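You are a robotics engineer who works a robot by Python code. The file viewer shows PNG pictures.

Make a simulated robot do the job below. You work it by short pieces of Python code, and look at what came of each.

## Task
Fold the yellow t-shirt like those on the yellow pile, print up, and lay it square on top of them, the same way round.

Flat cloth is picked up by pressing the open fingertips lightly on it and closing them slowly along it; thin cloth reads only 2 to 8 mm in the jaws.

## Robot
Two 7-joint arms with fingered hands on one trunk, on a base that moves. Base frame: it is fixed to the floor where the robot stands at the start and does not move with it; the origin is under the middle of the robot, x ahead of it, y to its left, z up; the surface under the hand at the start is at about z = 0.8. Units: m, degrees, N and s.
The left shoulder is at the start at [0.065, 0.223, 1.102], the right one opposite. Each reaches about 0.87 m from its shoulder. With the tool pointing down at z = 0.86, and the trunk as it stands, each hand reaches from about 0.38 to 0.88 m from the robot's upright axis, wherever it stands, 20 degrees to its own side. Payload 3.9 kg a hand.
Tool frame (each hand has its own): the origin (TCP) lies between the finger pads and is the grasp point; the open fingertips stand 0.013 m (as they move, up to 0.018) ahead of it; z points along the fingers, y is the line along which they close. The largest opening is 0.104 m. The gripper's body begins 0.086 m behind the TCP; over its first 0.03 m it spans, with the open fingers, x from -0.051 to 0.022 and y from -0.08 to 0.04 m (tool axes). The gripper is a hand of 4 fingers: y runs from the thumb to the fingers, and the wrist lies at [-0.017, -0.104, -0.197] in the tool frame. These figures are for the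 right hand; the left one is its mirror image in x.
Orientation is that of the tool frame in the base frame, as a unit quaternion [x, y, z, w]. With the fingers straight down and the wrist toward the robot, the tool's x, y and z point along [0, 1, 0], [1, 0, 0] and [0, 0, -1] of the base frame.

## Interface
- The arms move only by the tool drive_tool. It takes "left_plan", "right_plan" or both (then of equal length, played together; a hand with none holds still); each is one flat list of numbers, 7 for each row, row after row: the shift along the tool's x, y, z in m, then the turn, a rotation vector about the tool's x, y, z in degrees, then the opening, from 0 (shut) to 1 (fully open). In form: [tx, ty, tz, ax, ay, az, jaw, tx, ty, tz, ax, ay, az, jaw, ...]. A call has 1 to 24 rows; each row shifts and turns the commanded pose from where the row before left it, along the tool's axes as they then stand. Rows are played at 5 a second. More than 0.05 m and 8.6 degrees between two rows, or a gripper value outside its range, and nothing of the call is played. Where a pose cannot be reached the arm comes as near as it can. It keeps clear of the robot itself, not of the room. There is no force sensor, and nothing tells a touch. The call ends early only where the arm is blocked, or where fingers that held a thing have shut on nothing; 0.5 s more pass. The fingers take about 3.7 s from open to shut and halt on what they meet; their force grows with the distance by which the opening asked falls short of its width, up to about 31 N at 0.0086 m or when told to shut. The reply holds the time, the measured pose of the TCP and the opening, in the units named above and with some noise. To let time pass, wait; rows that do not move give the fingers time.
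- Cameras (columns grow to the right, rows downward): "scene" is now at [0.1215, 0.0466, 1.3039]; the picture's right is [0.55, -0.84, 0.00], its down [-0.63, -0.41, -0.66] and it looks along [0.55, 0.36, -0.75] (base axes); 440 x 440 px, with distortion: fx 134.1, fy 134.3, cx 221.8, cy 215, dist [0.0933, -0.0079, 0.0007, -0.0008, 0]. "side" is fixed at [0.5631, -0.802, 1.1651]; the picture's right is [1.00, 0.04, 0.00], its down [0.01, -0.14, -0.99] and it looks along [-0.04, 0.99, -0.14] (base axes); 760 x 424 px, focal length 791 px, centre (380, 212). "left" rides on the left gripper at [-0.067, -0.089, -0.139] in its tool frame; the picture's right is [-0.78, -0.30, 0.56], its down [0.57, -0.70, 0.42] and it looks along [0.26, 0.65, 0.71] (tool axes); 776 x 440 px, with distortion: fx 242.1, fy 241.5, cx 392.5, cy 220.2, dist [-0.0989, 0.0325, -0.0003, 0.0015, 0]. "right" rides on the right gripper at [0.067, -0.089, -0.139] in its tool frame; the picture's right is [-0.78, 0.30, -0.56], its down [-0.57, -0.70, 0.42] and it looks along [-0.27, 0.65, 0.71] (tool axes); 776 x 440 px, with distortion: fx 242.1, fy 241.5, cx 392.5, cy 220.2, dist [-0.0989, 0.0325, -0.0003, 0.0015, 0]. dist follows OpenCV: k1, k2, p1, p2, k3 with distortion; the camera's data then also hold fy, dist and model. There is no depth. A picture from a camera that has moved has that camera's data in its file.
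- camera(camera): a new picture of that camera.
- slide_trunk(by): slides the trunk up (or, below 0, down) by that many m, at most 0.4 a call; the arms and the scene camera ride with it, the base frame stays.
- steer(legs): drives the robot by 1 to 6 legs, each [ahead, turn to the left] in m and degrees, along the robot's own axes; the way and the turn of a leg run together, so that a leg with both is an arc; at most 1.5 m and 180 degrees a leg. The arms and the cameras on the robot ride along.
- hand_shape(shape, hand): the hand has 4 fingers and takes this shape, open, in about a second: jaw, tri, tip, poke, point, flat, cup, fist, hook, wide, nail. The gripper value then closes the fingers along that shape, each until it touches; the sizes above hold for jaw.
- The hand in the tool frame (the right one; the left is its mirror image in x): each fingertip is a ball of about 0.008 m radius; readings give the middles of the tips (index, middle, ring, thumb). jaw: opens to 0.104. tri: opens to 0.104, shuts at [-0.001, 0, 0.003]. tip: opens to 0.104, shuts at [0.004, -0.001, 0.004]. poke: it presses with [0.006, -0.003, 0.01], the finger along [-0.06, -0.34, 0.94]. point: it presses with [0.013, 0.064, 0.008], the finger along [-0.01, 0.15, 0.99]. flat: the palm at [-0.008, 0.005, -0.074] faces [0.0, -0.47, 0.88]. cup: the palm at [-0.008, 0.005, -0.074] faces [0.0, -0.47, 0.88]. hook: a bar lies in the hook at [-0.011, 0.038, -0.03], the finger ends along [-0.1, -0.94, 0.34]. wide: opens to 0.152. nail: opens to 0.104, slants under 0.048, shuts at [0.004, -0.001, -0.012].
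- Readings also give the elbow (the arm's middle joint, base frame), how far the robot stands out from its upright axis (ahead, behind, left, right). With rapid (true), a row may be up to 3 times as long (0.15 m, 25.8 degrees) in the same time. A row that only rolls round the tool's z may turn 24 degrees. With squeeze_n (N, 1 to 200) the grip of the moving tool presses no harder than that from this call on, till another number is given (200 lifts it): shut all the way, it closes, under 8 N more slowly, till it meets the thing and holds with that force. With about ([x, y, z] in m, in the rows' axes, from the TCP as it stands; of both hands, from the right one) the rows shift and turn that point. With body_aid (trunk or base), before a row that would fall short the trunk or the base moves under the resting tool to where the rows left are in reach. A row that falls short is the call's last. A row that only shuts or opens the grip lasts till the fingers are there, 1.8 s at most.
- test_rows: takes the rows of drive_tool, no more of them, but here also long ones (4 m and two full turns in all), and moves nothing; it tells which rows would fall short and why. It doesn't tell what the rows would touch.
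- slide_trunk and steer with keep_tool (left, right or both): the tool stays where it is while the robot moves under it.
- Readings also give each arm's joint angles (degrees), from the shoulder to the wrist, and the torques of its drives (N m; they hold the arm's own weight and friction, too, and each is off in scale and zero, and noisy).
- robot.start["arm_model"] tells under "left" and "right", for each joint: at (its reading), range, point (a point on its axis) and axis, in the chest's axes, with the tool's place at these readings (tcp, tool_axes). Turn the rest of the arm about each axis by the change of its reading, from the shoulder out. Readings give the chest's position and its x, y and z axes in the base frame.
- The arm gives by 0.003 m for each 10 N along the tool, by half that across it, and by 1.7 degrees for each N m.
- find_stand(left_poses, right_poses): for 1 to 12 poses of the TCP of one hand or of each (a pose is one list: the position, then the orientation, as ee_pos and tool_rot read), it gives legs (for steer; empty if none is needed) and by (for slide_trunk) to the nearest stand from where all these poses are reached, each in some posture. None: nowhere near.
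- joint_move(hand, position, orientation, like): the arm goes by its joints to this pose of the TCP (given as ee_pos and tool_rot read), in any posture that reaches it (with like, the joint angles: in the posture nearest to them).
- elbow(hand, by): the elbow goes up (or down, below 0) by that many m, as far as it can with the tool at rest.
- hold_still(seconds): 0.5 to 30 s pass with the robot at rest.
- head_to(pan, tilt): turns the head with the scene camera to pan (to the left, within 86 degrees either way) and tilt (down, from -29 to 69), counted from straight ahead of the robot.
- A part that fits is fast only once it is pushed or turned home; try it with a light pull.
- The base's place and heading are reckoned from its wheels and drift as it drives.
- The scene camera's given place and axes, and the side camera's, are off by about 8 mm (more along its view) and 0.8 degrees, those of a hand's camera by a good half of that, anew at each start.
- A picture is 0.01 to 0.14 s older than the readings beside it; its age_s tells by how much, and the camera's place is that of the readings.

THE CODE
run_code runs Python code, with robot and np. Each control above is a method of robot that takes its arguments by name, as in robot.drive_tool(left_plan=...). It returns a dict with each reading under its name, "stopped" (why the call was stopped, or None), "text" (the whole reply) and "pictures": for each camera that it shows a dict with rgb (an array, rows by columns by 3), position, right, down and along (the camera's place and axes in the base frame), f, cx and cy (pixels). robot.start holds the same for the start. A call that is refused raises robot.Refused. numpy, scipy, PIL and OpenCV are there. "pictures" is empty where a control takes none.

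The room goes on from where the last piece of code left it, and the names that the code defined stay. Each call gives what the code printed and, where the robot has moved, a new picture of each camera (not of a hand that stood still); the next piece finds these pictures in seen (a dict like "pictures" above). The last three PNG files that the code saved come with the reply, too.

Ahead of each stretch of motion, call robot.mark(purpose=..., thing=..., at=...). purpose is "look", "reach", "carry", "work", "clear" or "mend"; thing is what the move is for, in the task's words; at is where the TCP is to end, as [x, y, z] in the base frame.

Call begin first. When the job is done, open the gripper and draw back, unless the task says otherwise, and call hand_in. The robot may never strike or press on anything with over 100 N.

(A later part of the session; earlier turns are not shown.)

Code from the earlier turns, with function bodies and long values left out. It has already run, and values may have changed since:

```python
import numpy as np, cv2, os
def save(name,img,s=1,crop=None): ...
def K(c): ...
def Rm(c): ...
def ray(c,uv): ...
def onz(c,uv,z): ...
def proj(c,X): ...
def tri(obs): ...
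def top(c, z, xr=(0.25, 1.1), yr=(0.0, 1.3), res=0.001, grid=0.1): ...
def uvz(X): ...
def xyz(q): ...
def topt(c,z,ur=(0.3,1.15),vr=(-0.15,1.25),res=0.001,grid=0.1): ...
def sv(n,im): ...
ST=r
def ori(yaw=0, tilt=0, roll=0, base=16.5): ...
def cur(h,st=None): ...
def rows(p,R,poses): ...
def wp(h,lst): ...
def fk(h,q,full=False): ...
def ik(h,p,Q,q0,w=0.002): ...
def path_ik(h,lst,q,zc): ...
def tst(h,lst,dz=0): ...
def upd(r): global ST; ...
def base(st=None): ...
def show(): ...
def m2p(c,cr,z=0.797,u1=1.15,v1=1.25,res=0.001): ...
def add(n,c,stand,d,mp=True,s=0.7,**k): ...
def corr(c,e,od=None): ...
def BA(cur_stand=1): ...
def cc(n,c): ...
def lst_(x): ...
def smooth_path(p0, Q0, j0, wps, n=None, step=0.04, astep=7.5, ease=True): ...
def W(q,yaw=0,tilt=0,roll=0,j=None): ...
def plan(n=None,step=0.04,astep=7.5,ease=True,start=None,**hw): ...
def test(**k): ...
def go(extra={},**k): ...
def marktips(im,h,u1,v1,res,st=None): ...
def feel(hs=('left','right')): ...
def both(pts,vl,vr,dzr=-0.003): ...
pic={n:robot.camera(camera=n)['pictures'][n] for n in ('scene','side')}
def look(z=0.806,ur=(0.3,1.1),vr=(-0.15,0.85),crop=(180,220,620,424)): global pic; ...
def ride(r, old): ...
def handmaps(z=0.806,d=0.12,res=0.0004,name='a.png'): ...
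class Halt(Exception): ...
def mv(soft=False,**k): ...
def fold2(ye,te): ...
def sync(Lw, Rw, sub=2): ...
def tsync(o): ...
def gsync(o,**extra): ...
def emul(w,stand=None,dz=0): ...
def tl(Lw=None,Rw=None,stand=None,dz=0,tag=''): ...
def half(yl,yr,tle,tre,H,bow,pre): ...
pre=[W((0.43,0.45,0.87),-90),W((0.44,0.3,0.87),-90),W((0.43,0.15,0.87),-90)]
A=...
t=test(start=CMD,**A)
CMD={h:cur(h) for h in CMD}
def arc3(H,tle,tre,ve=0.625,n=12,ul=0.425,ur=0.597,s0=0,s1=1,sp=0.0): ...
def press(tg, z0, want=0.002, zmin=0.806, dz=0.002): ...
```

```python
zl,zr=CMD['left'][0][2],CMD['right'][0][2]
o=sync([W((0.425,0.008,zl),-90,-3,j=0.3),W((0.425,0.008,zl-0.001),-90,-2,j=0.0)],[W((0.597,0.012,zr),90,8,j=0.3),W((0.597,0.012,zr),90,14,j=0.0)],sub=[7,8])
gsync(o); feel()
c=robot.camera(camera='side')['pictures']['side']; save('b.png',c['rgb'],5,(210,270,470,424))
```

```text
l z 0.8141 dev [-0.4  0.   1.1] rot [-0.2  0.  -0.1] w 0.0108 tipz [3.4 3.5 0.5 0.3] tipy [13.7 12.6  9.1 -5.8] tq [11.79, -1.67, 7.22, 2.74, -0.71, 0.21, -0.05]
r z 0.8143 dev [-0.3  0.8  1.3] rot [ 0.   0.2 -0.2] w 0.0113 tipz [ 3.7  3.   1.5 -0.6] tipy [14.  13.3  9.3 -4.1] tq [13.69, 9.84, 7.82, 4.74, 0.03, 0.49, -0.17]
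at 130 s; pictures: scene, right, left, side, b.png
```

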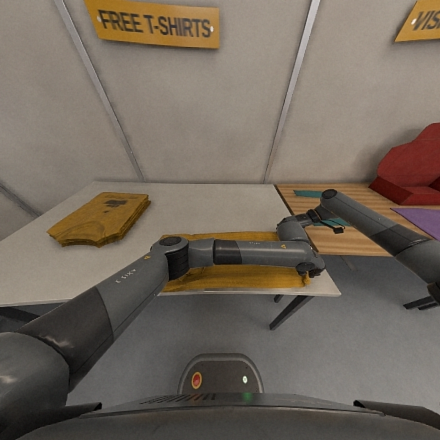

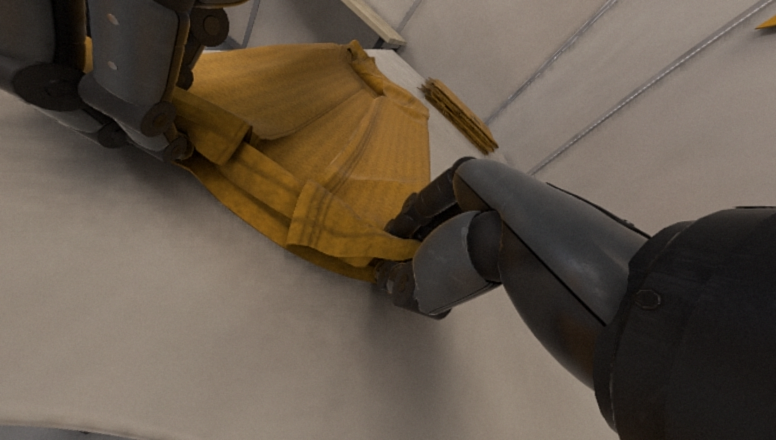

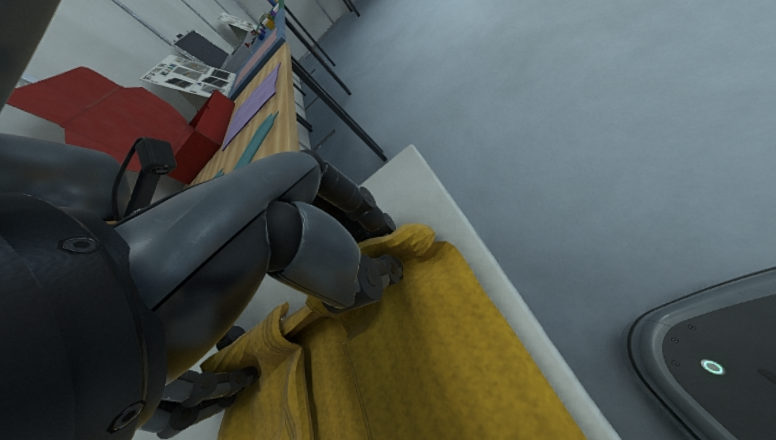

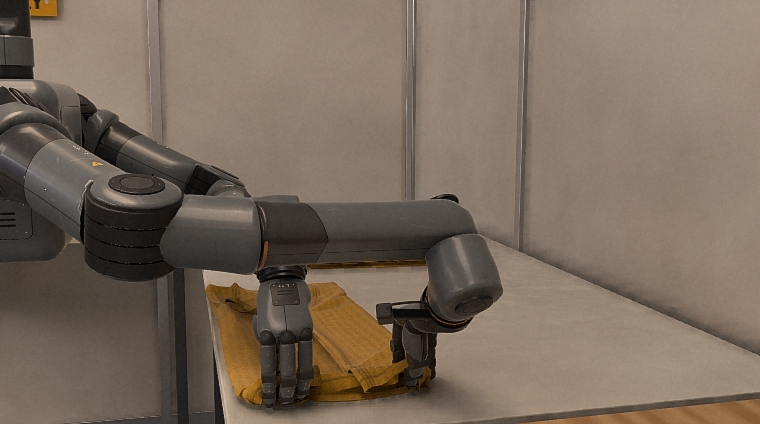

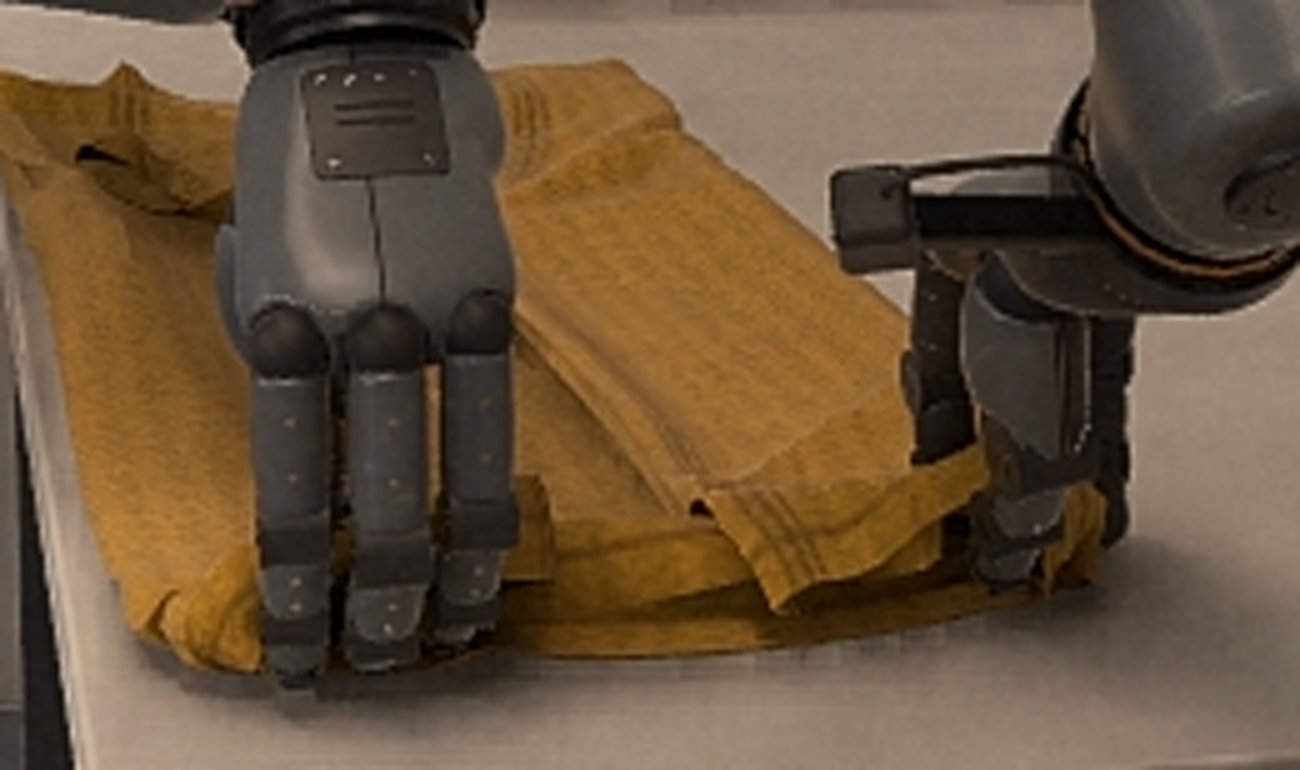

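```python
robot.mark(purpose="work",thing="yellow t-shirt, fold the hem over to the collar",at=lst_(xyz([0.42,0.60,0.85])))
Lw,Rw=arc3(0.26,10,15,ve=0.60,n=5,s0=0,s1=0.27,sp=0.006)
o=sync(Lw,Rw,sub=[3,2,2,2,2])
if tsync(o):
    gsync(o); feel(); show()
    look(z=0.81,ur=(0.3,0.75),vr=(-0.1,0.8),crop=(180,120,520,424))
```

```text
11 ['every row is in reach']
l z 1.0199 dev [ 1.   0.5 -0.3] rot [0.2 0.1 0.1] w 0.0062 tipz [ 3.4  4.7  1.4 -0.4] tipy [13.7 12.1  7.1 -4.4] tq [13.38, 0.17, 9.69, 1.62, -0.65, 0.75, 0.07]
r z 1.0182 dev [-0.3  0.7 -0. ] rot [ 0.2  0.4 -0. ] w 0.0064 tipz [ 3.7  3.7 -0.2  0.1] tipy [13.4 13.2  6.1 -4.2] tq [16.43, 8.41, 9.71, 3.2, 0.08, 1.09, -0.16]
left uvz [0.4179 0.1104 1.0199] yaw,tilt,roll [-90.1   0.4   0.1] w 0.0062 q [75.9, 20.2, -52.5, 111.6, 77.3, -75.5, 11.2]
right uvz [0.6027 0.1106 1.0182] yaw,tilt,roll [90.  14.8  0.4] w 0.0064 q [56.8, 68.8, -34.0, 89.3, 128.7, -81.8, -57.1]
base (array([0.034, 0.319]), -0.5) chest [-0.0597, 0.3152, 1.1212] t 133.2
at 134 s; pictures: scene, right, left, side, a.png, b.png
```

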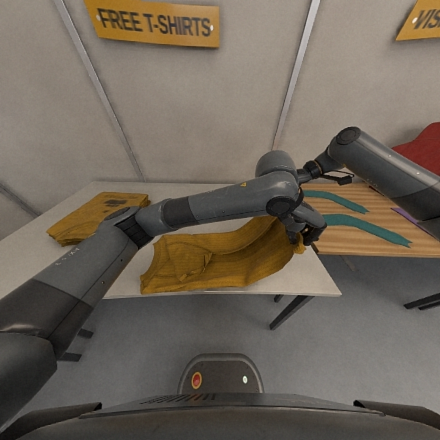

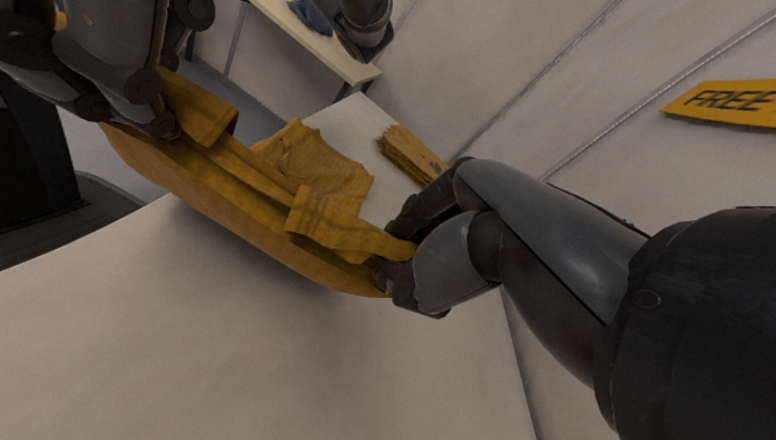

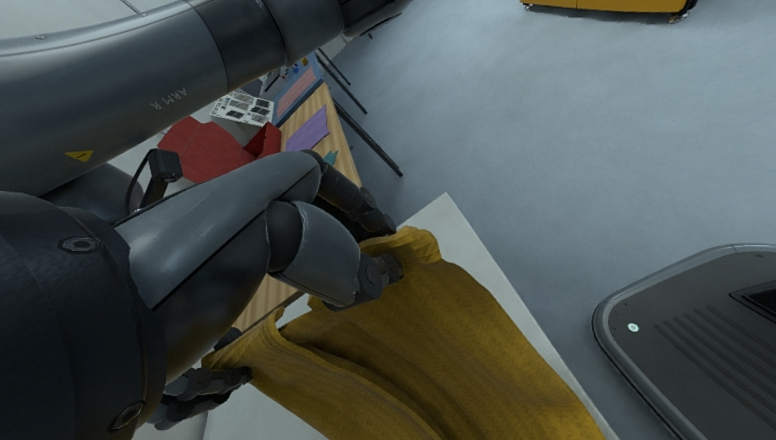

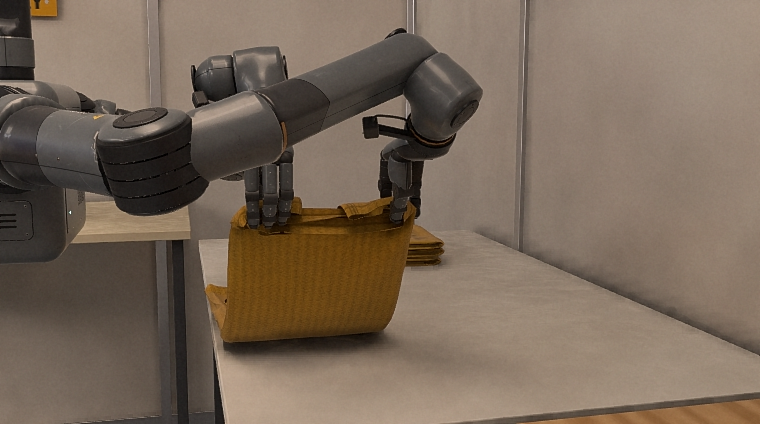

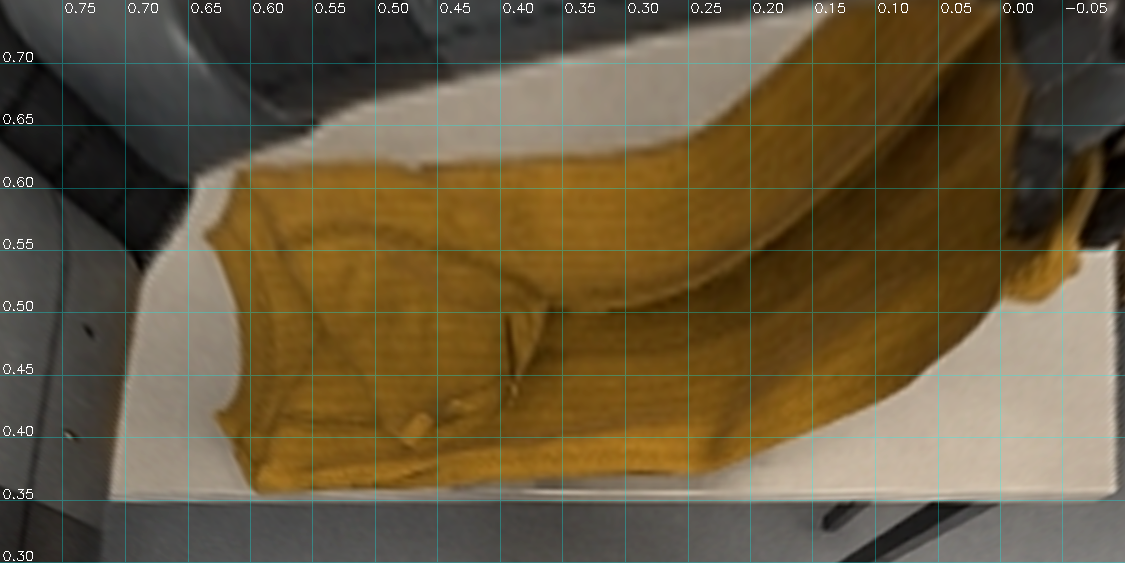

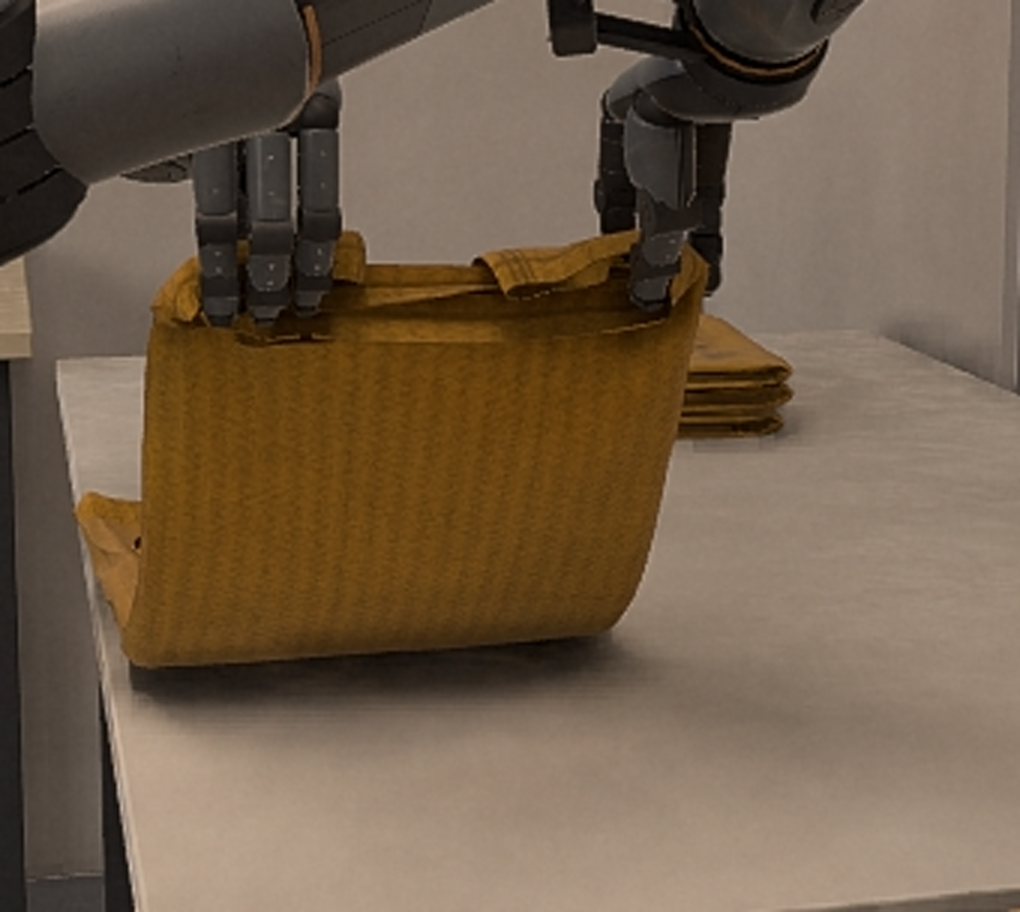

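```python
pts=[(0.16,1.048),(0.22,1.066),(0.28,1.072),(0.34,1.062),(0.40,1.035),(0.45,0.993),(0.49,0.94),(0.515,0.89),(0.525,0.862)]
Lw=[];Rw=[]
for i,(v,z) in enumerate(pts):
    s=(i+1)/len(pts); e=max(0,(s-0.3)/0.7)
    Lw.append(W((0.418-0.02*e,v,z),-90,0.5+12*s)); Rw.append(W((0.604-0.02*e,v,z-0.002),90,15-10*s))
o=sync(Lw,Rw,sub=[3,2,2,2,2,2,2,3,3])
if tsync(o):
    gsync(o); feel(); show()
    look(z=0.82,ur=(0.3,0.75),vr=(0.1,0.8),crop=(180,180,480,380))
```

```text
21 ['every row is in reach']
l z 0.8625 dev [-0.1  0.7  0.5] rot [ 0.3  0.1 -0. ] w 0.006 tipz [ 4.2  4.7  1.4 -0.6] tipy [13.3 12.1  7.1 -4.6] tq [5.03, 7.23, 5.88, 3.8, 0.32, 0.1, 0.06]
r z 0.8593 dev [-0.5  0.1 -0.7] rot [-0.2  0.1  0. ] w 0.006 tipz [ 3.7  4.4 -0.2  0.1] tipy [13.4 12.6  6.1 -4.2] tq [17.79, 4.84, 9.54, 4.43, -0.78, 1.27, -0.18]
left uvz [0.3979 0.5257 0.8625] yaw,tilt,roll [-90.   12.2   0.1] w 0.006 q [-10.9, 53.0, 9.6, 135.5, 102.1, -84.2, -53.2]
right uvz [0.5835 0.5251 0.8593] yaw,tilt,roll [90.   5.2  0.1] w 0.006 q [76.3, 16.1, -69.0, 74.3, 93.2, -50.5, -25.9]
base (array([0.034, 0.319]), -0.5) chest [-0.0599, 0.3152, 1.1225] t 138.2
at 140 s; pictures: scene, right, left, side, a.png, b.png
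```

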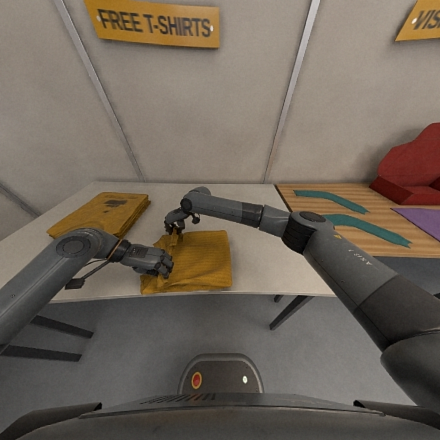

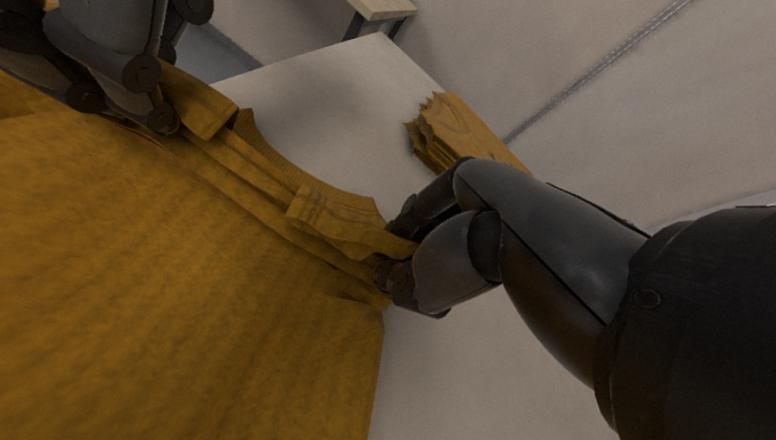

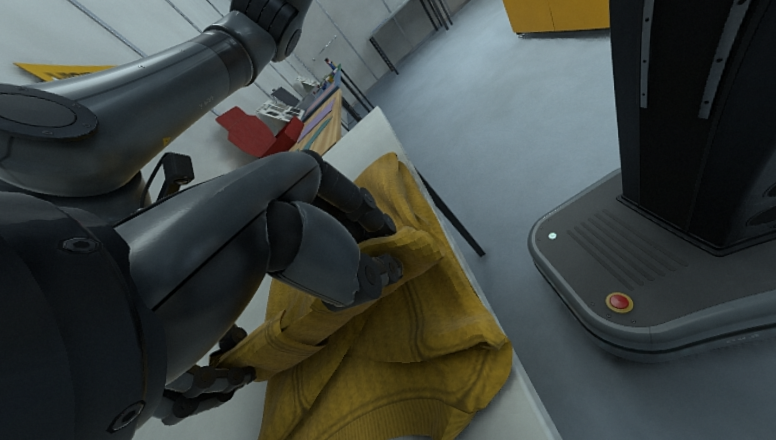

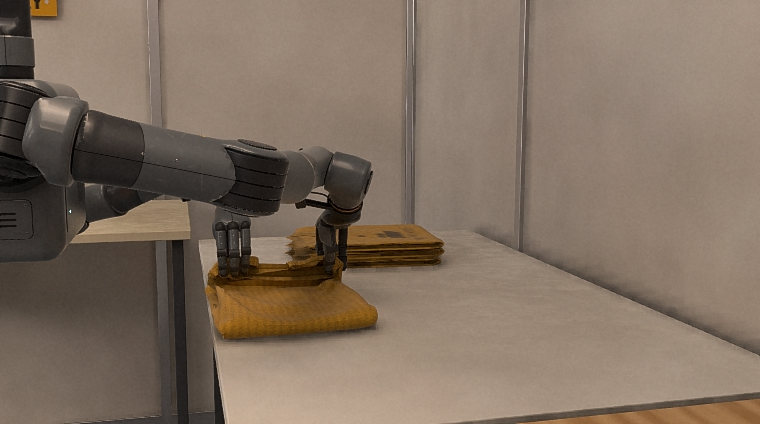

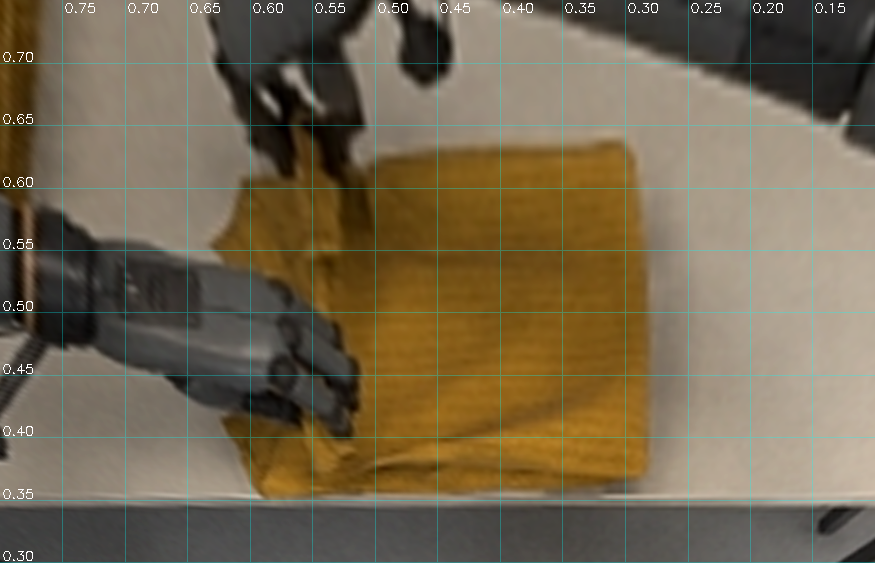

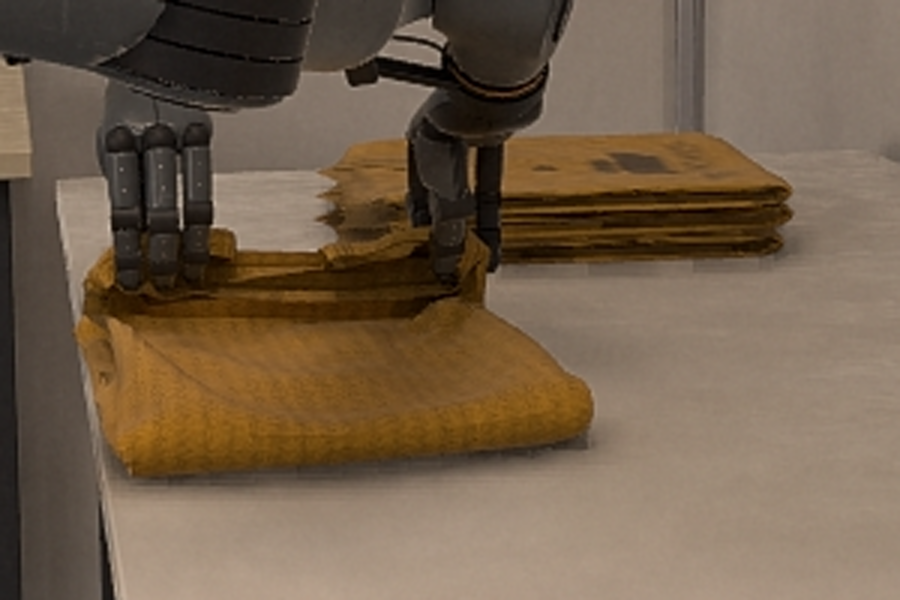

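```python
robot.mark(purpose="clear",thing="yellow t-shirt, hem",at=lst_(xyz([0.40,0.61,0.90])))
Lw=[W((0.398,0.527,0.853),-90,12),W((0.398,0.535,0.853),-90,10,j=0.4),W((0.398,0.595,0.853),-90,5,j=0.4),W((0.40,0.615,0.885),-90,3,j=0.45)]
Rw=[W((0.584,0.527,0.851),90,5),W((0.584,0.535,0.851),90,7,j=0.4),W((0.584,0.595,0.853),90,14,j=0.4),W((0.584,0.61,0.885),90,18,j=0.45)]
o=sync(Lw,Rw,sub=[2,7,6,3])
if tsync(o):
    gsync(o); feel(); show()
    look(z=0.82,ur=(0.3,0.75),vr=(0.1,0.8),crop=(180,180,480,380))
```

```text
18 ['every row is in reach']
l z 0.8854 dev [-0.3 -0.2  0.4] rot [-0.3  0.2 -0.1] w 0.046 tipz [4.  4.2 0.8 3.7] tipy [ 31.6  31.6  31.  -31.4] tq [4.94, 8.44, 7.45, 2.25, -0.08, 0.36, -0.06]
r z 0.8847 dev [-1.5 -0.3 -0.3] rot [ 0.1  0.1 -0.1] w 0.046 tipz [4.4 3.8 0.6 2.9] tipy [ 30.1  31.8  30.6 -31.9] tq [18.04, 3.61, 8.28, 6.01, -0.31, 1.31, -0.12]
left uvz [0.3997 0.6148 0.8854] yaw,tilt,roll [-89.9   3.3   0.2] w 0.046 q [-13.1, 58.9, 21.1, 130.9, 106.2, -93.5, -56.8]
right uvz [0.5825 0.6097 0.8847] yaw,tilt,roll [90.1 17.9  0.1] w 0.046 q [76.3, 4.9, -63.0, 62.3, 96.8, -43.6, -33.8]
base (array([0.034, 0.319]), -0.5) chest [-0.0601, 0.315, 1.1215] t 145.8
at 146 s; pictures: scene, right, left, side, a.png, b.png
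```

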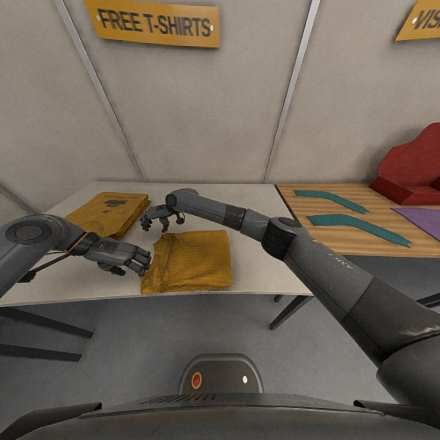

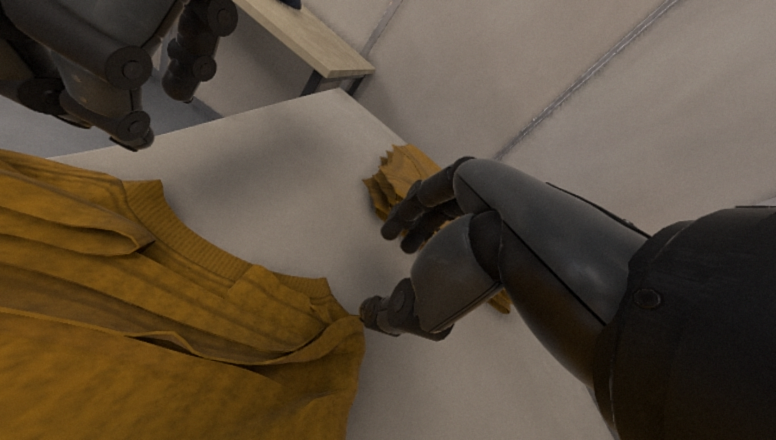

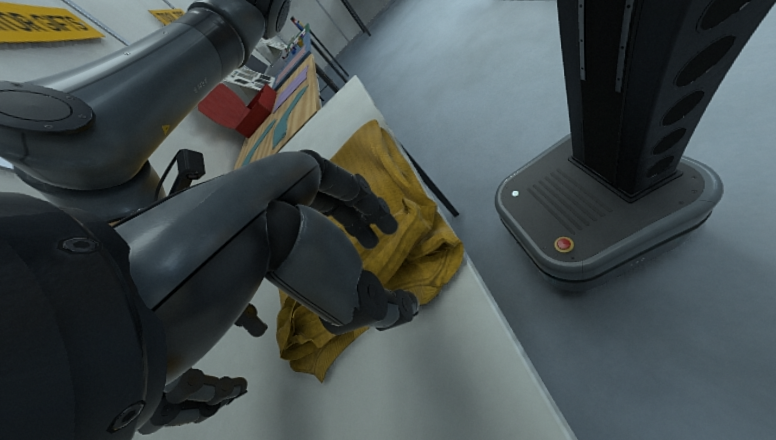

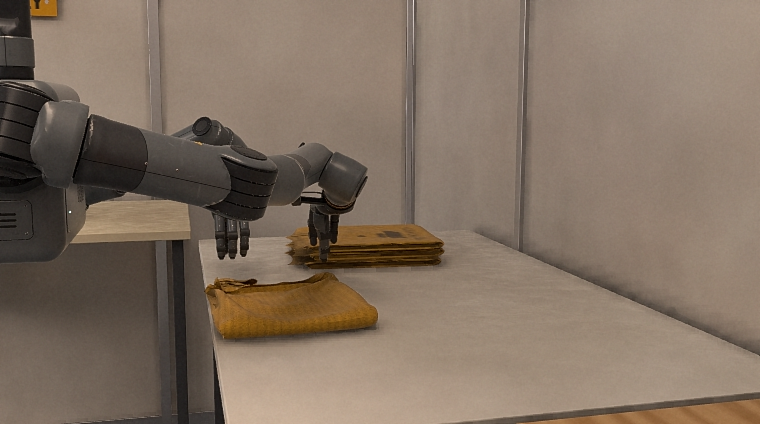

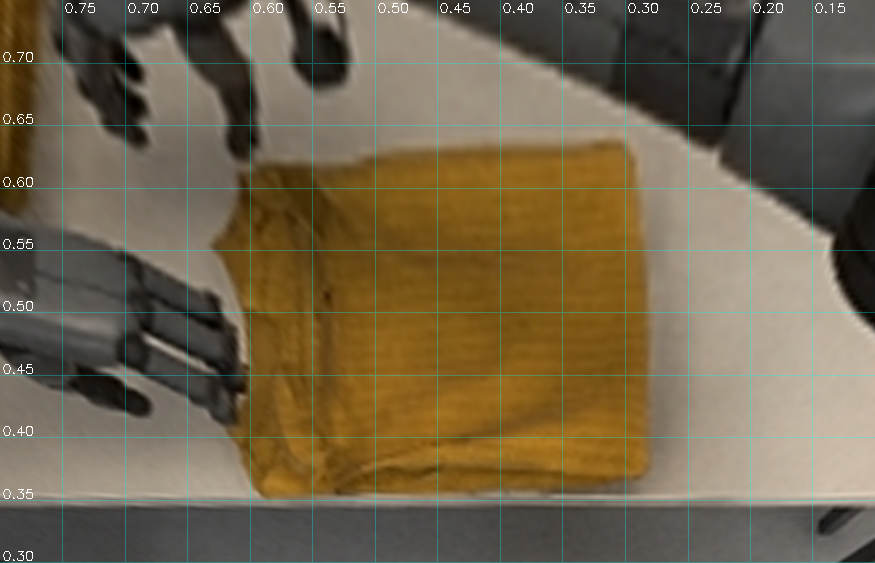

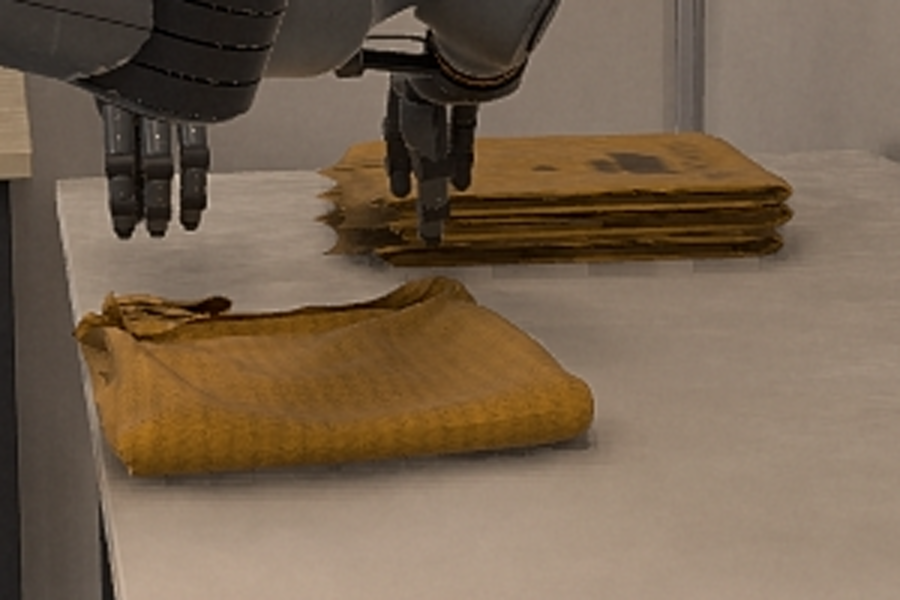

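```python
save('a.png',seen['right']['rgb'],3,(0,130,420,440))
save('b.png',pic['side']['rgb'],8,(200,260,390,345))
save('c.png',seen['left']['rgb'],4,(260,110,480,390))
def crease(yl,yr,tl_=8):
    Lw=[W((0.43,0.55,0.93),-50),W((0.43,0.45,0.92),0),W((0.42,0.35,0.90),yl*0.6),W((0.405,0.315,0.87),yl,tl_),W((0.405,0.315,0.82),yl,tl_),W((0.405,0.315,0.82),yl,18),W((0.42,0.33,0.95),yl,10)]
    Rw=[W((0.6,0.5,0.92),90,10),W((0.6,0.4,0.92),yr,10),W((0.6,0.35,0.9),yr,tl_),W((0.60,0.32,0.87),yr,tl_),W((0.60,0.32,0.82),yr,tl_),W((0.60,0.32,0.82),yr,18),W((0.615,0.335,0.95),yr,10)]
    return Lw,Rw
for st in (None,(0.034,0.319,30),(0.0,0.25,45),(-0.01,0.18,55),(0.05,0.05,55)):
    for dz in (0,0.1,0.2):
        tl(*crease(88,88),stand=st,dz=dz,tag=str((st,dz)))
```

```text
(None, 0) ['left hand would fall short: row 2, 3, 4, 5, 6, 7 (row 2: joint 1, 4 at its end (1 is at the shoulder); short by 0.101 m and 51.0 degrees; the last pose is in reach with the trunk moved by -0.1 m']
(None, 0.1) ['left hand would fall short: row 2, 3, 4, 5, 6, 7 (row 2: joint 2, 4 at its end (1 is at the shoulder); short by 0.023 m and 11.0 degrees; the last pose is in reach with the trunk moved by 0.05 m']
(None, 0.2) ["left hand would fall short: row 4, 5, 6, 7 (row 4: the arm would meet the robot's body; short by 0.033 m and 25.0 degrees"]
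((0.034, 0.319, 30), 0) ["left hand would fall short: row 4, 5, 6, 7 (row 4: the arm would meet the robot's body; short by 0.013 m and 10.0 degrees; no clear posture reaches the last pose from here"]
((0.034, 0.319, 30), 0.1) ["left hand would fall short: row 3, 4, 5, 6, 7 (row 3: the arm would meet the robot's body; short by 0.018 m and 10.0 degrees; no clear posture reaches the last pose from here"]
((0.034, 0.319, 30), 0.2) ["left hand would fall short: row 3, 4, 5, 6, 7 (row 3: the arm would meet the robot's body; short by 0.026 m and 14.0 degrees; no clear posture reaches the last pose from here; it does with the tool turned by [-14.0, 4.0, 0.0] degrees about the base axes"]
((0.0, 0.25, 45), 0) ["left hand would fall short: row 4, 5, 6, 7 (row 4: the arm would meet the robot's body; short by 0.02 m and 15.0 degrees; no clear posture reaches the last pose from here"]
((0.0, 0.25, 45), 0.1) ["left hand would fall short: row 4, 5, 6, 7 (row 4: the arm would meet the robot's body; short by 0.038 m and 29.0 degrees; no clear posture reaches the last pose from here"]
((0.0, 0.25, 45), 0.2) ["left hand would fall short: row 3, 4, 5, 6, 7 (row 3: the arm would meet the robot's body; short by 0.035 m and 18.0 degrees; no clear posture reaches the last pose from here; it does with the tool turned by [-26.0, 15.0, 0.0] degrees about the base axes"]
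((-0.01, 0.18, 55), 0) ["left hand would fall short: row 4, 5, 6, 7 (row 4: the arm would meet the robot's body; short by 0.019 m and 14.0 degrees; no clear posture reaches the last pose from here; it does with the tool turned by [-23.0, 20.0, 0.0] degrees about the base axes"]
((-0.01, 0.18, 55), 0.1) ["left hand would fall short: row 4, 5, 6, 7 (row 4: the arm would meet the robot's body; short by 0.036 m and 27.0 degrees; no clear posture reaches the last pose from here"]
((-0.01, 0.18, 55), 0.2) ["left hand would fall short: row 3, 4, 5, 6, 7 (row 3: the arm would meet the robot's body; short by 0.019 m and 10.0 degrees; no clear posture reaches the last pose from here; it does with the tool turned by [-23.0, 20.0, 0.0] degrees about the base axes"]
((0.05, 0.05, 55), 0) ['every row is in reach']
((0.05, 0.05, 55), 0.1) ["left hand would fall short: row 4, 7 (row 4: the arm would meet the robot's body; short by 0.004 m and 3.0 degrees; the last pose is in reach with the trunk moved by 0.1 m"]
((0.05, 0.05, 55), 0.2) ["left hand would fall short: row 4 (row 4: the arm would meet the robot's body; short by 0.013 m and 10.0 degrees"]
at 146 s; pictures: scene, side, a.png, b.png, c.png
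```

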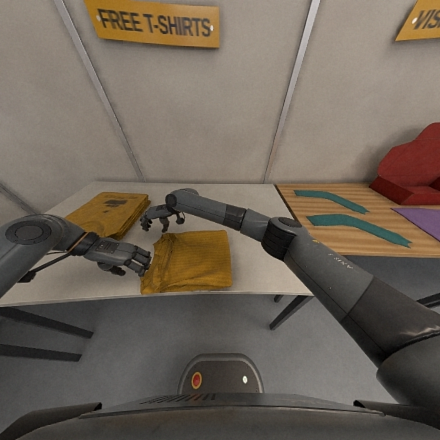

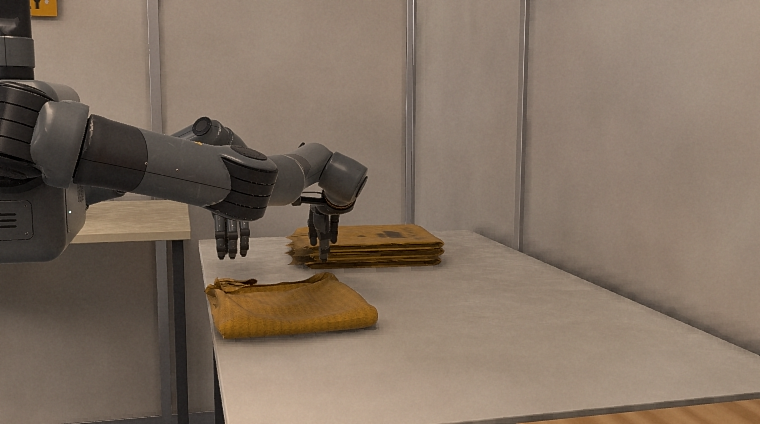

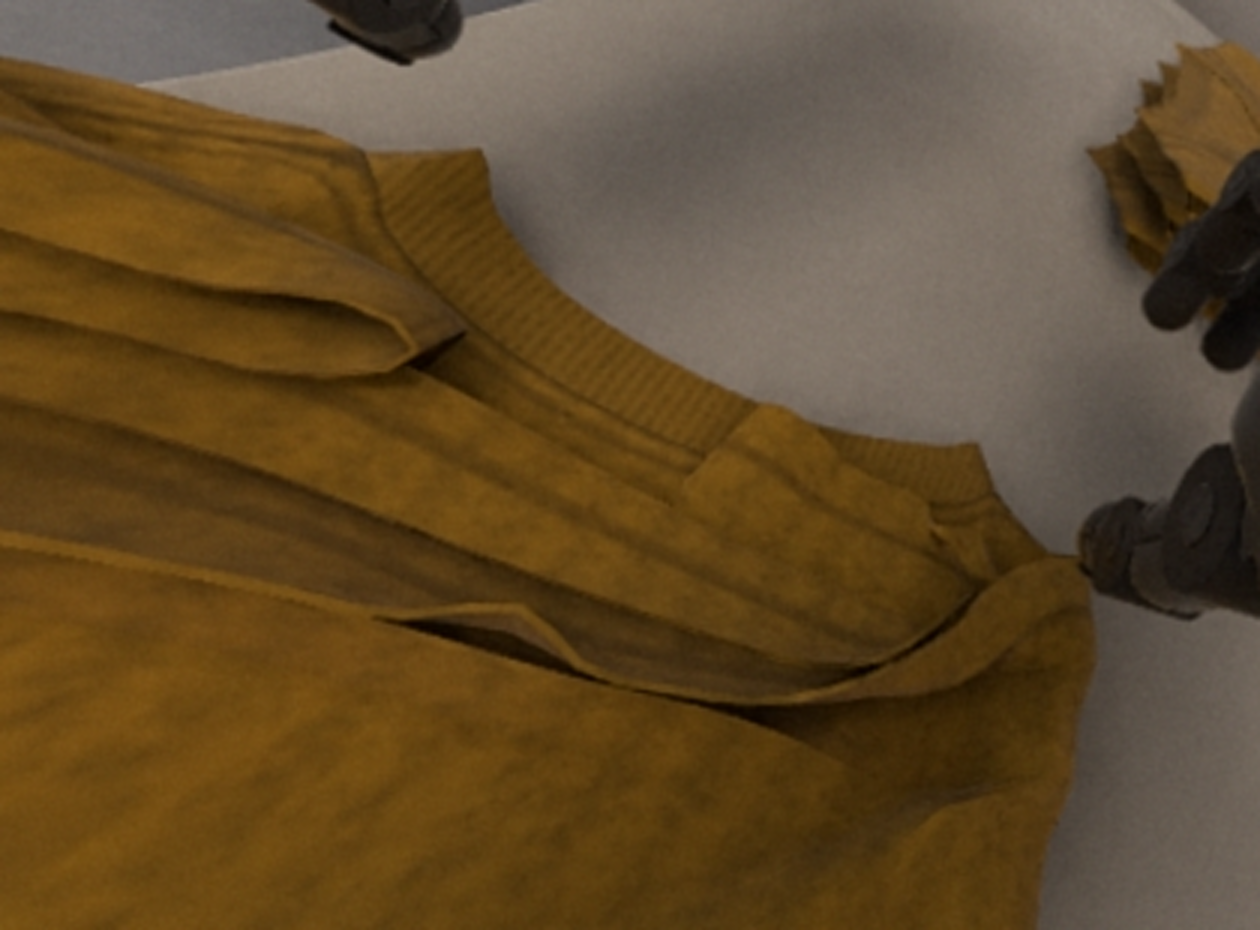

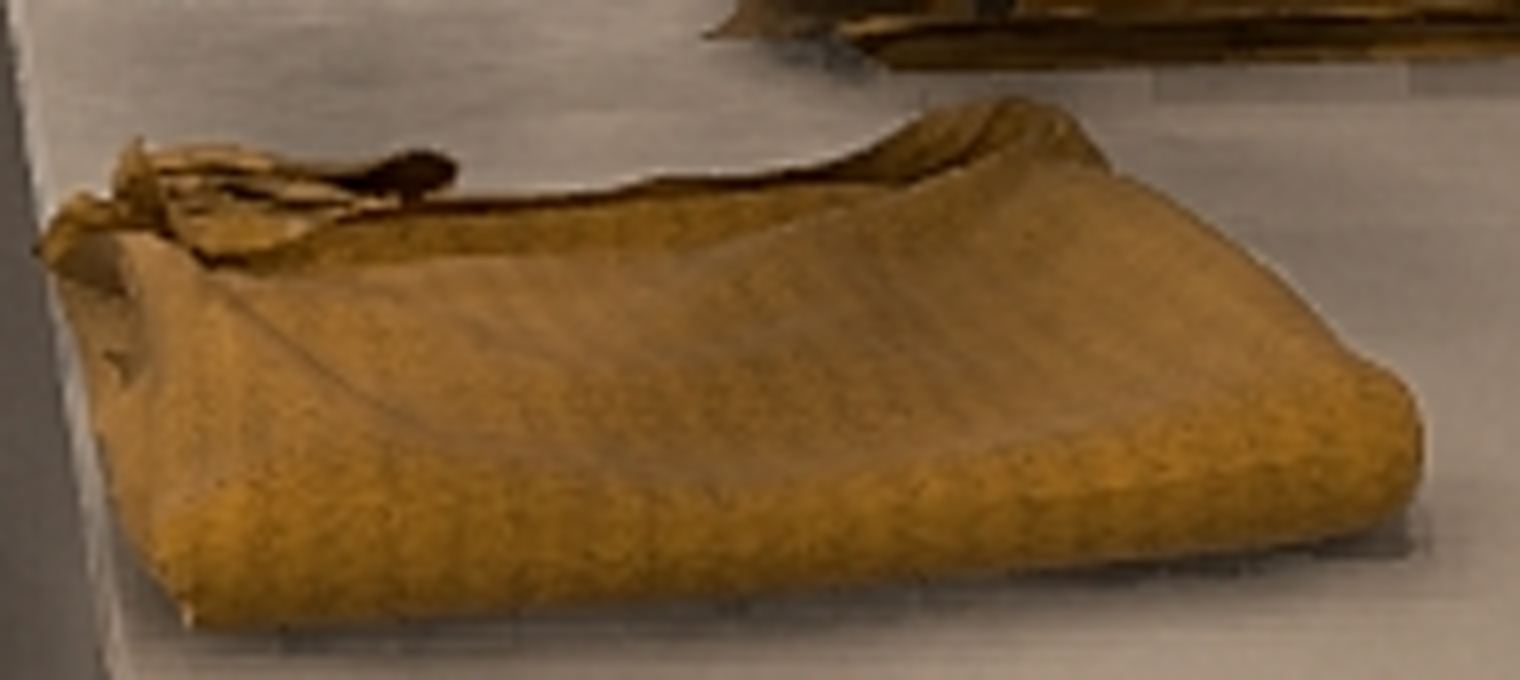

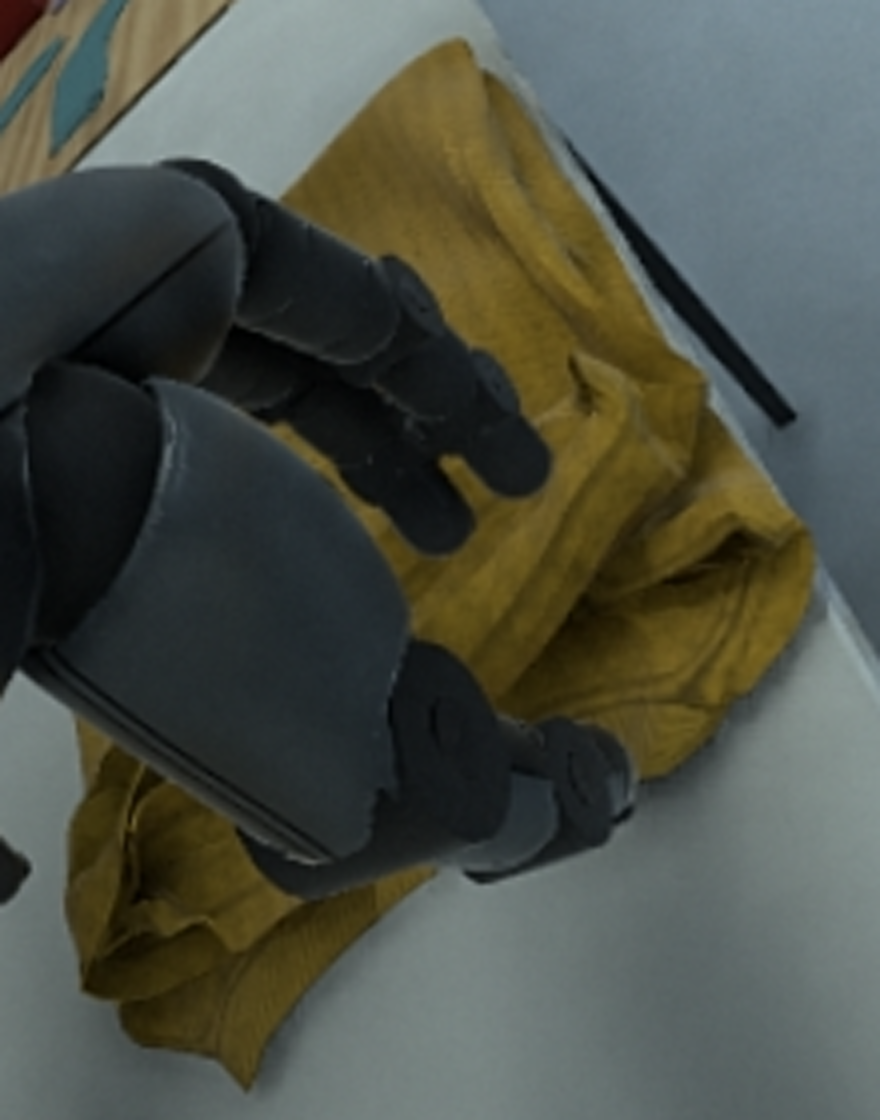

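```python
sc=cc('scene',seen['scene'])
print('leg right',uvz(onz(sc,(271,329),0)),'legs left',uvz(onz(sc,(91,335),0)),uvz(onz(sc,(79,357),0)))
print('base front',uvz(onz(sc,(222,353),0.2)),uvz(onz(sc,(178,392),0.2)),uvz(onz(sc,(265,392),0.2)))
def RW(st,x,y,z,yaw=0,tilt=0,j=None):
    a=np.radians(st[2]); return W((st[0]+x*np.cos(a)-y*np.sin(a),st[1]+x*np.sin(a)+y*np.cos(a),z),yaw+st[2],tilt,0,j)
def seq(st):
    Lw=[RW(st,0.48,0.22,0.95,-45,5),RW(st,0.5,0.1,0.95,0,10),W((0.40,0.30,0.88),88,15),W((0.40,0.30,0.82),88,15),W((0.40,0.30,0.82),88,24),W((0.40,0.34,1.0),88,20),W((0.40,0.36,1.2),88,20),RW(st,0.55,0.1,1.25,0,20)]
    Rw=[RW(st,0.55,-0.05,0.95,45,10),RW(st,0.58,-0.15,0.95,30,10),W((0.60,0.307,0.88),88,15),W((0.60,0.307,0.82),88,15),W((0.60,0.307,0.82),88,24),W((0.60,0.347,1.0),88,20),W((0.60,0.367,1.2),88,20),RW(st,0.55,-0.1,1.25,0,20)]
    return Lw,Rw
for st in ((0.04,0.02,60),(0.04,-0.03,60),(0.04,-0.03,70),(0.04,-0.08,70),(0.06,-0.1,78),(0.08,-0.12,82)):
    for dz in (0,0.06):
        tl(*seq(st),stand=st,dz=dz,tag=str((st,dz)))
```

```text
leg right [ 0.3948 -0.0584  0.    ] legs left [0.4039 1.227  0.    ] [0.305  1.2234 0.    ]
base front [0.2618 0.3109 0.2   ] [0.1447 0.5278 0.2   ] [0.1395 0.1005 0.2   ]
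((0.04, 0.02, 60), 0) ['every row is in reach']
((0.04, 0.02, 60), 0.06) ["left hand would fall short: row 3, 4, 5, 6, 7, 8 (row 3: the arm would meet the robot's body; short by 0.046 m and 4.0 degrees"]
((0.04, -0.03, 60), 0) ['every row is in reach']
((0.04, -0.03, 60), 0.06) ["left hand would fall short: row 6, 7, 8 (row 6: the arm would meet the robot's body; short by 0.078 m and 2.0 degrees"]
((0.04, -0.03, 70), 0) ['every row is in reach']
((0.04, -0.03, 70), 0.06) ["left hand would fall short: row 5 (row 5: the arm would meet the robot's body; short by 0.0 m and 4.0 degrees"]
((0.04, -0.08, 70), 0) ['every row is in reach']
((0.04, -0.08, 70), 0.06) ['every row is in reach']
((0.06, -0.1, 78), 0) ['every row is in reach']
((0.06, -0.1, 78), 0.06) ["left hand would fall short: row 5 (row 5: the arm would meet the robot's body; short by 0.0 m and 3.0 degrees"]
((0.08, -0.12, 82), 0) ['every row is in reach']
((0.08, -0.12, 82), 0.06) ['every row is in reach']
at 146 s; pictures: scene, side
```

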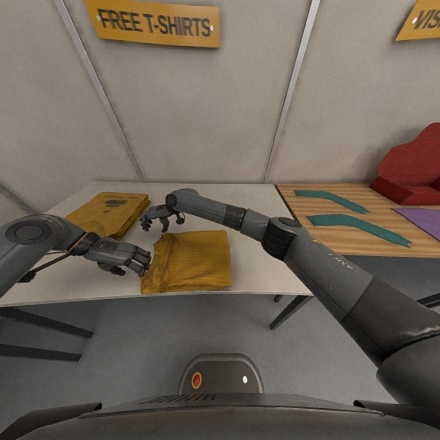

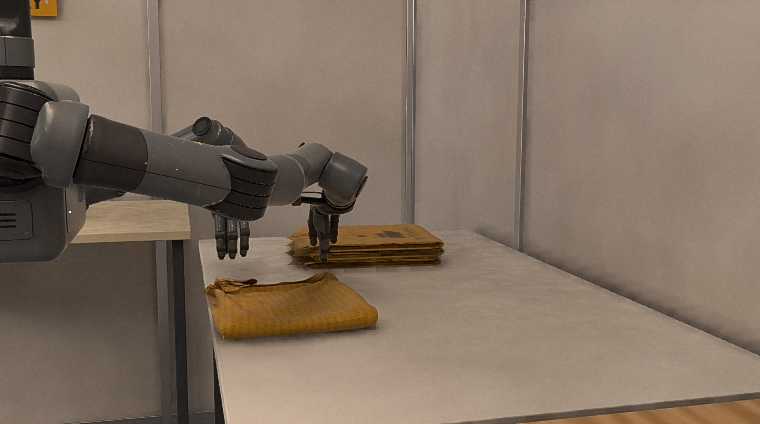

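```python
for st in ((0.034,-0.08,90),(0.034,-0.14,90),(0.034,-0.2,90),(0.075,-0.14,95),(0.01,-0.12,85)):
    for dz in (0,0.04):
        tl(*seq(st),stand=st,dz=dz,tag=str((st,dz)))
def lay(st):
    Lw=[RW(st,0.48,0.22,0.95,-45,5),RW(st,0.5,0.1,0.95,0,10),RW(st,0.55,0.1,1.25,0,20)];Rw=[RW(st,0.55,-0.05,0.95,45,10),RW(st,0.58,-0.15,0.95,30,10),RW(st,0.55,-0.1,1.25,0,20)]
    for u,z,t in ((0.51,1.22,15),(0.6,1.16,15),(0.7,1.07,10),(0.8,0.98,5),(0.89,0.895,0),(0.94,0.895,5),(0.93,0.96,15)):
        Lw.append(W((u,1.015,z),-3,t)); Rw.append(W((u,0.815,z),-3,t))
    return Lw,Rw
for st in ((0.05,0.9,0),(0.1,0.9,0),(0.14,0.9,0)):
    for dz in (0,0.06): tl(*lay(st),stand=st,dz=dz,tag='lay '+str((st,dz)))
```

```text
((0.034, -0.08, 90), 0) ["left hand would fall short: row 3, 4, 5, 6, 7, 8 (row 3: the arm would meet the robot's body; short by 0.071 m and 1.0 degrees"]
((0.034, -0.08, 90), 0.04) ["left hand would fall short: row 3, 4, 5, 6, 7, 8 (row 3: the arm would meet the robot's body; short by 0.085 m and 1.0 degrees"]
((0.034, -0.14, 90), 0) ["left hand would fall short: row 3, 4, 5, 6, 7, 8 (row 3: the arm would meet the robot's body; short by 0.058 m and 1.0 degrees"]
((0.034, -0.14, 90), 0.04) ["left hand would fall short: row 3, 4, 5, 6, 7, 8 (row 3: the arm would meet the robot's body; short by 0.071 m and 1.0 degrees"]
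((0.034, -0.2, 90), 0) ["left hand would fall short: row 3, 4, 5, 6, 7, 8 (row 3: the arm would meet the robot's body; short by 0.057 m and 1.0 degrees"]
((0.034, -0.2, 90), 0.04) ["left hand would fall short: row 3, 4, 5, 6, 7, 8 (row 3: the arm would meet the robot's body; short by 0.071 m and 1.0 degrees"]
((0.075, -0.14, 95), 0) ["left hand would fall short: row 3, 4, 5, 6, 7, 8 (row 3: the arm would meet the robot's body; short by 0.046 m and 1.0 degrees"]
((0.075, -0.14, 95), 0.04) ["left hand would fall short: row 3, 4, 5, 6, 7, 8 (row 3: the arm would meet the robot's body; short by 0.06 m and 1.0 degrees"]
((0.01, -0.12, 85), 0) ["left hand would fall short: row 3, 4, 5, 6, 7, 8 (row 3: the arm would meet the robot's body; short by 0.056 m and 1.0 degrees"]
((0.01, -0.12, 85), 0.04) ["left hand would fall short: row 3, 4, 5, 6, 7, 8 (row 3: the arm would meet the robot's body; short by 0.068 m and 1.0 degrees"]
lay ((0.05, 0.9, 0), 0) ['left hand would fall short: row 8, 9, 10 (row 8: the arm is stretched; short by 0.011 m and 0.0 degrees; the last pose is in reach with the trunk moved by -0.05 m', 'right hand would fall short: row 8, 9, 10 (row 8: the arm is stretched; short by 0.016 m and 1.0 degrees; no clear posture reaches the last pose from here; it does with the base 0.1 m ahead and 0.0 to the left']
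lay ((0.05, 0.9, 0), 0.06) ['left hand would fall short: row 8, 9, 10 (row 8: the arm is stretched; short by 0.018 m and 1.0 degrees; the last pose is in reach with the trunk moved by -0.1 m', 'right hand would fall short: row 8, 9, 10 (row 8: the arm is stretched; short by 0.023 m and 1.0 degrees; no clear posture reaches the last pose from here; it does with the base 0.1 m ahead and 0.0 to the left']
lay ((0.1, 0.9, 0), 0) ['left hand would fall short: row 7, 8, 9, 10 (row 7: joint 1, 2 at its end (1 is at the shoulder); short by 0.109 m and 4.0 degrees; the last pose is in reach with the trunk moved by 0.05 m']
lay ((0.1, 0.9, 0), 0.06) ['left hand would fall short: row 4, 5, 9 (row 4: joint 4, 6 at its end (1 is at the shoulder); short by 0.052 m and 2.0 degrees; the last pose is in reach with the trunk moved by -0.15 m', 'right hand would fall short: row 4, 5, 9 (row 4: joint 4, 6 at its end (1 is at the shoulder); short by 0.044 m and 2.0 degrees']
lay ((0.14, 0.9, 0), 0) ['left hand would fall short: row 7, 8, 9, 10 (row 7: joint 1, 2 at its end (1 is at the shoulder); short by 0.068 m and 3.0 degrees; the last pose is in reach with the trunk moved by -0.1 m', 'right hand would fall short: row 4, 5 (row 4: joint 4, 6 at its end (1 is at the shoulder); short by 0.028 m and 1.0 degrees']
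lay ((0.14, 0.9, 0), 0.06) ['left hand would fall short: row 4, 5 (row 4: joint 4, 6 at its end (1 is at the shoulder); short by 0.091 m and 2.0 degrees; the last pose is in reach with the trunk moved by 0.1 m', 'right hand would fall short: row 4, 5 (row 4: joint 4, 6 at its end (1 is at the shoulder); short by 0.086 m and 2.0 degrees']
at 146 s; pictures: scene, side
```

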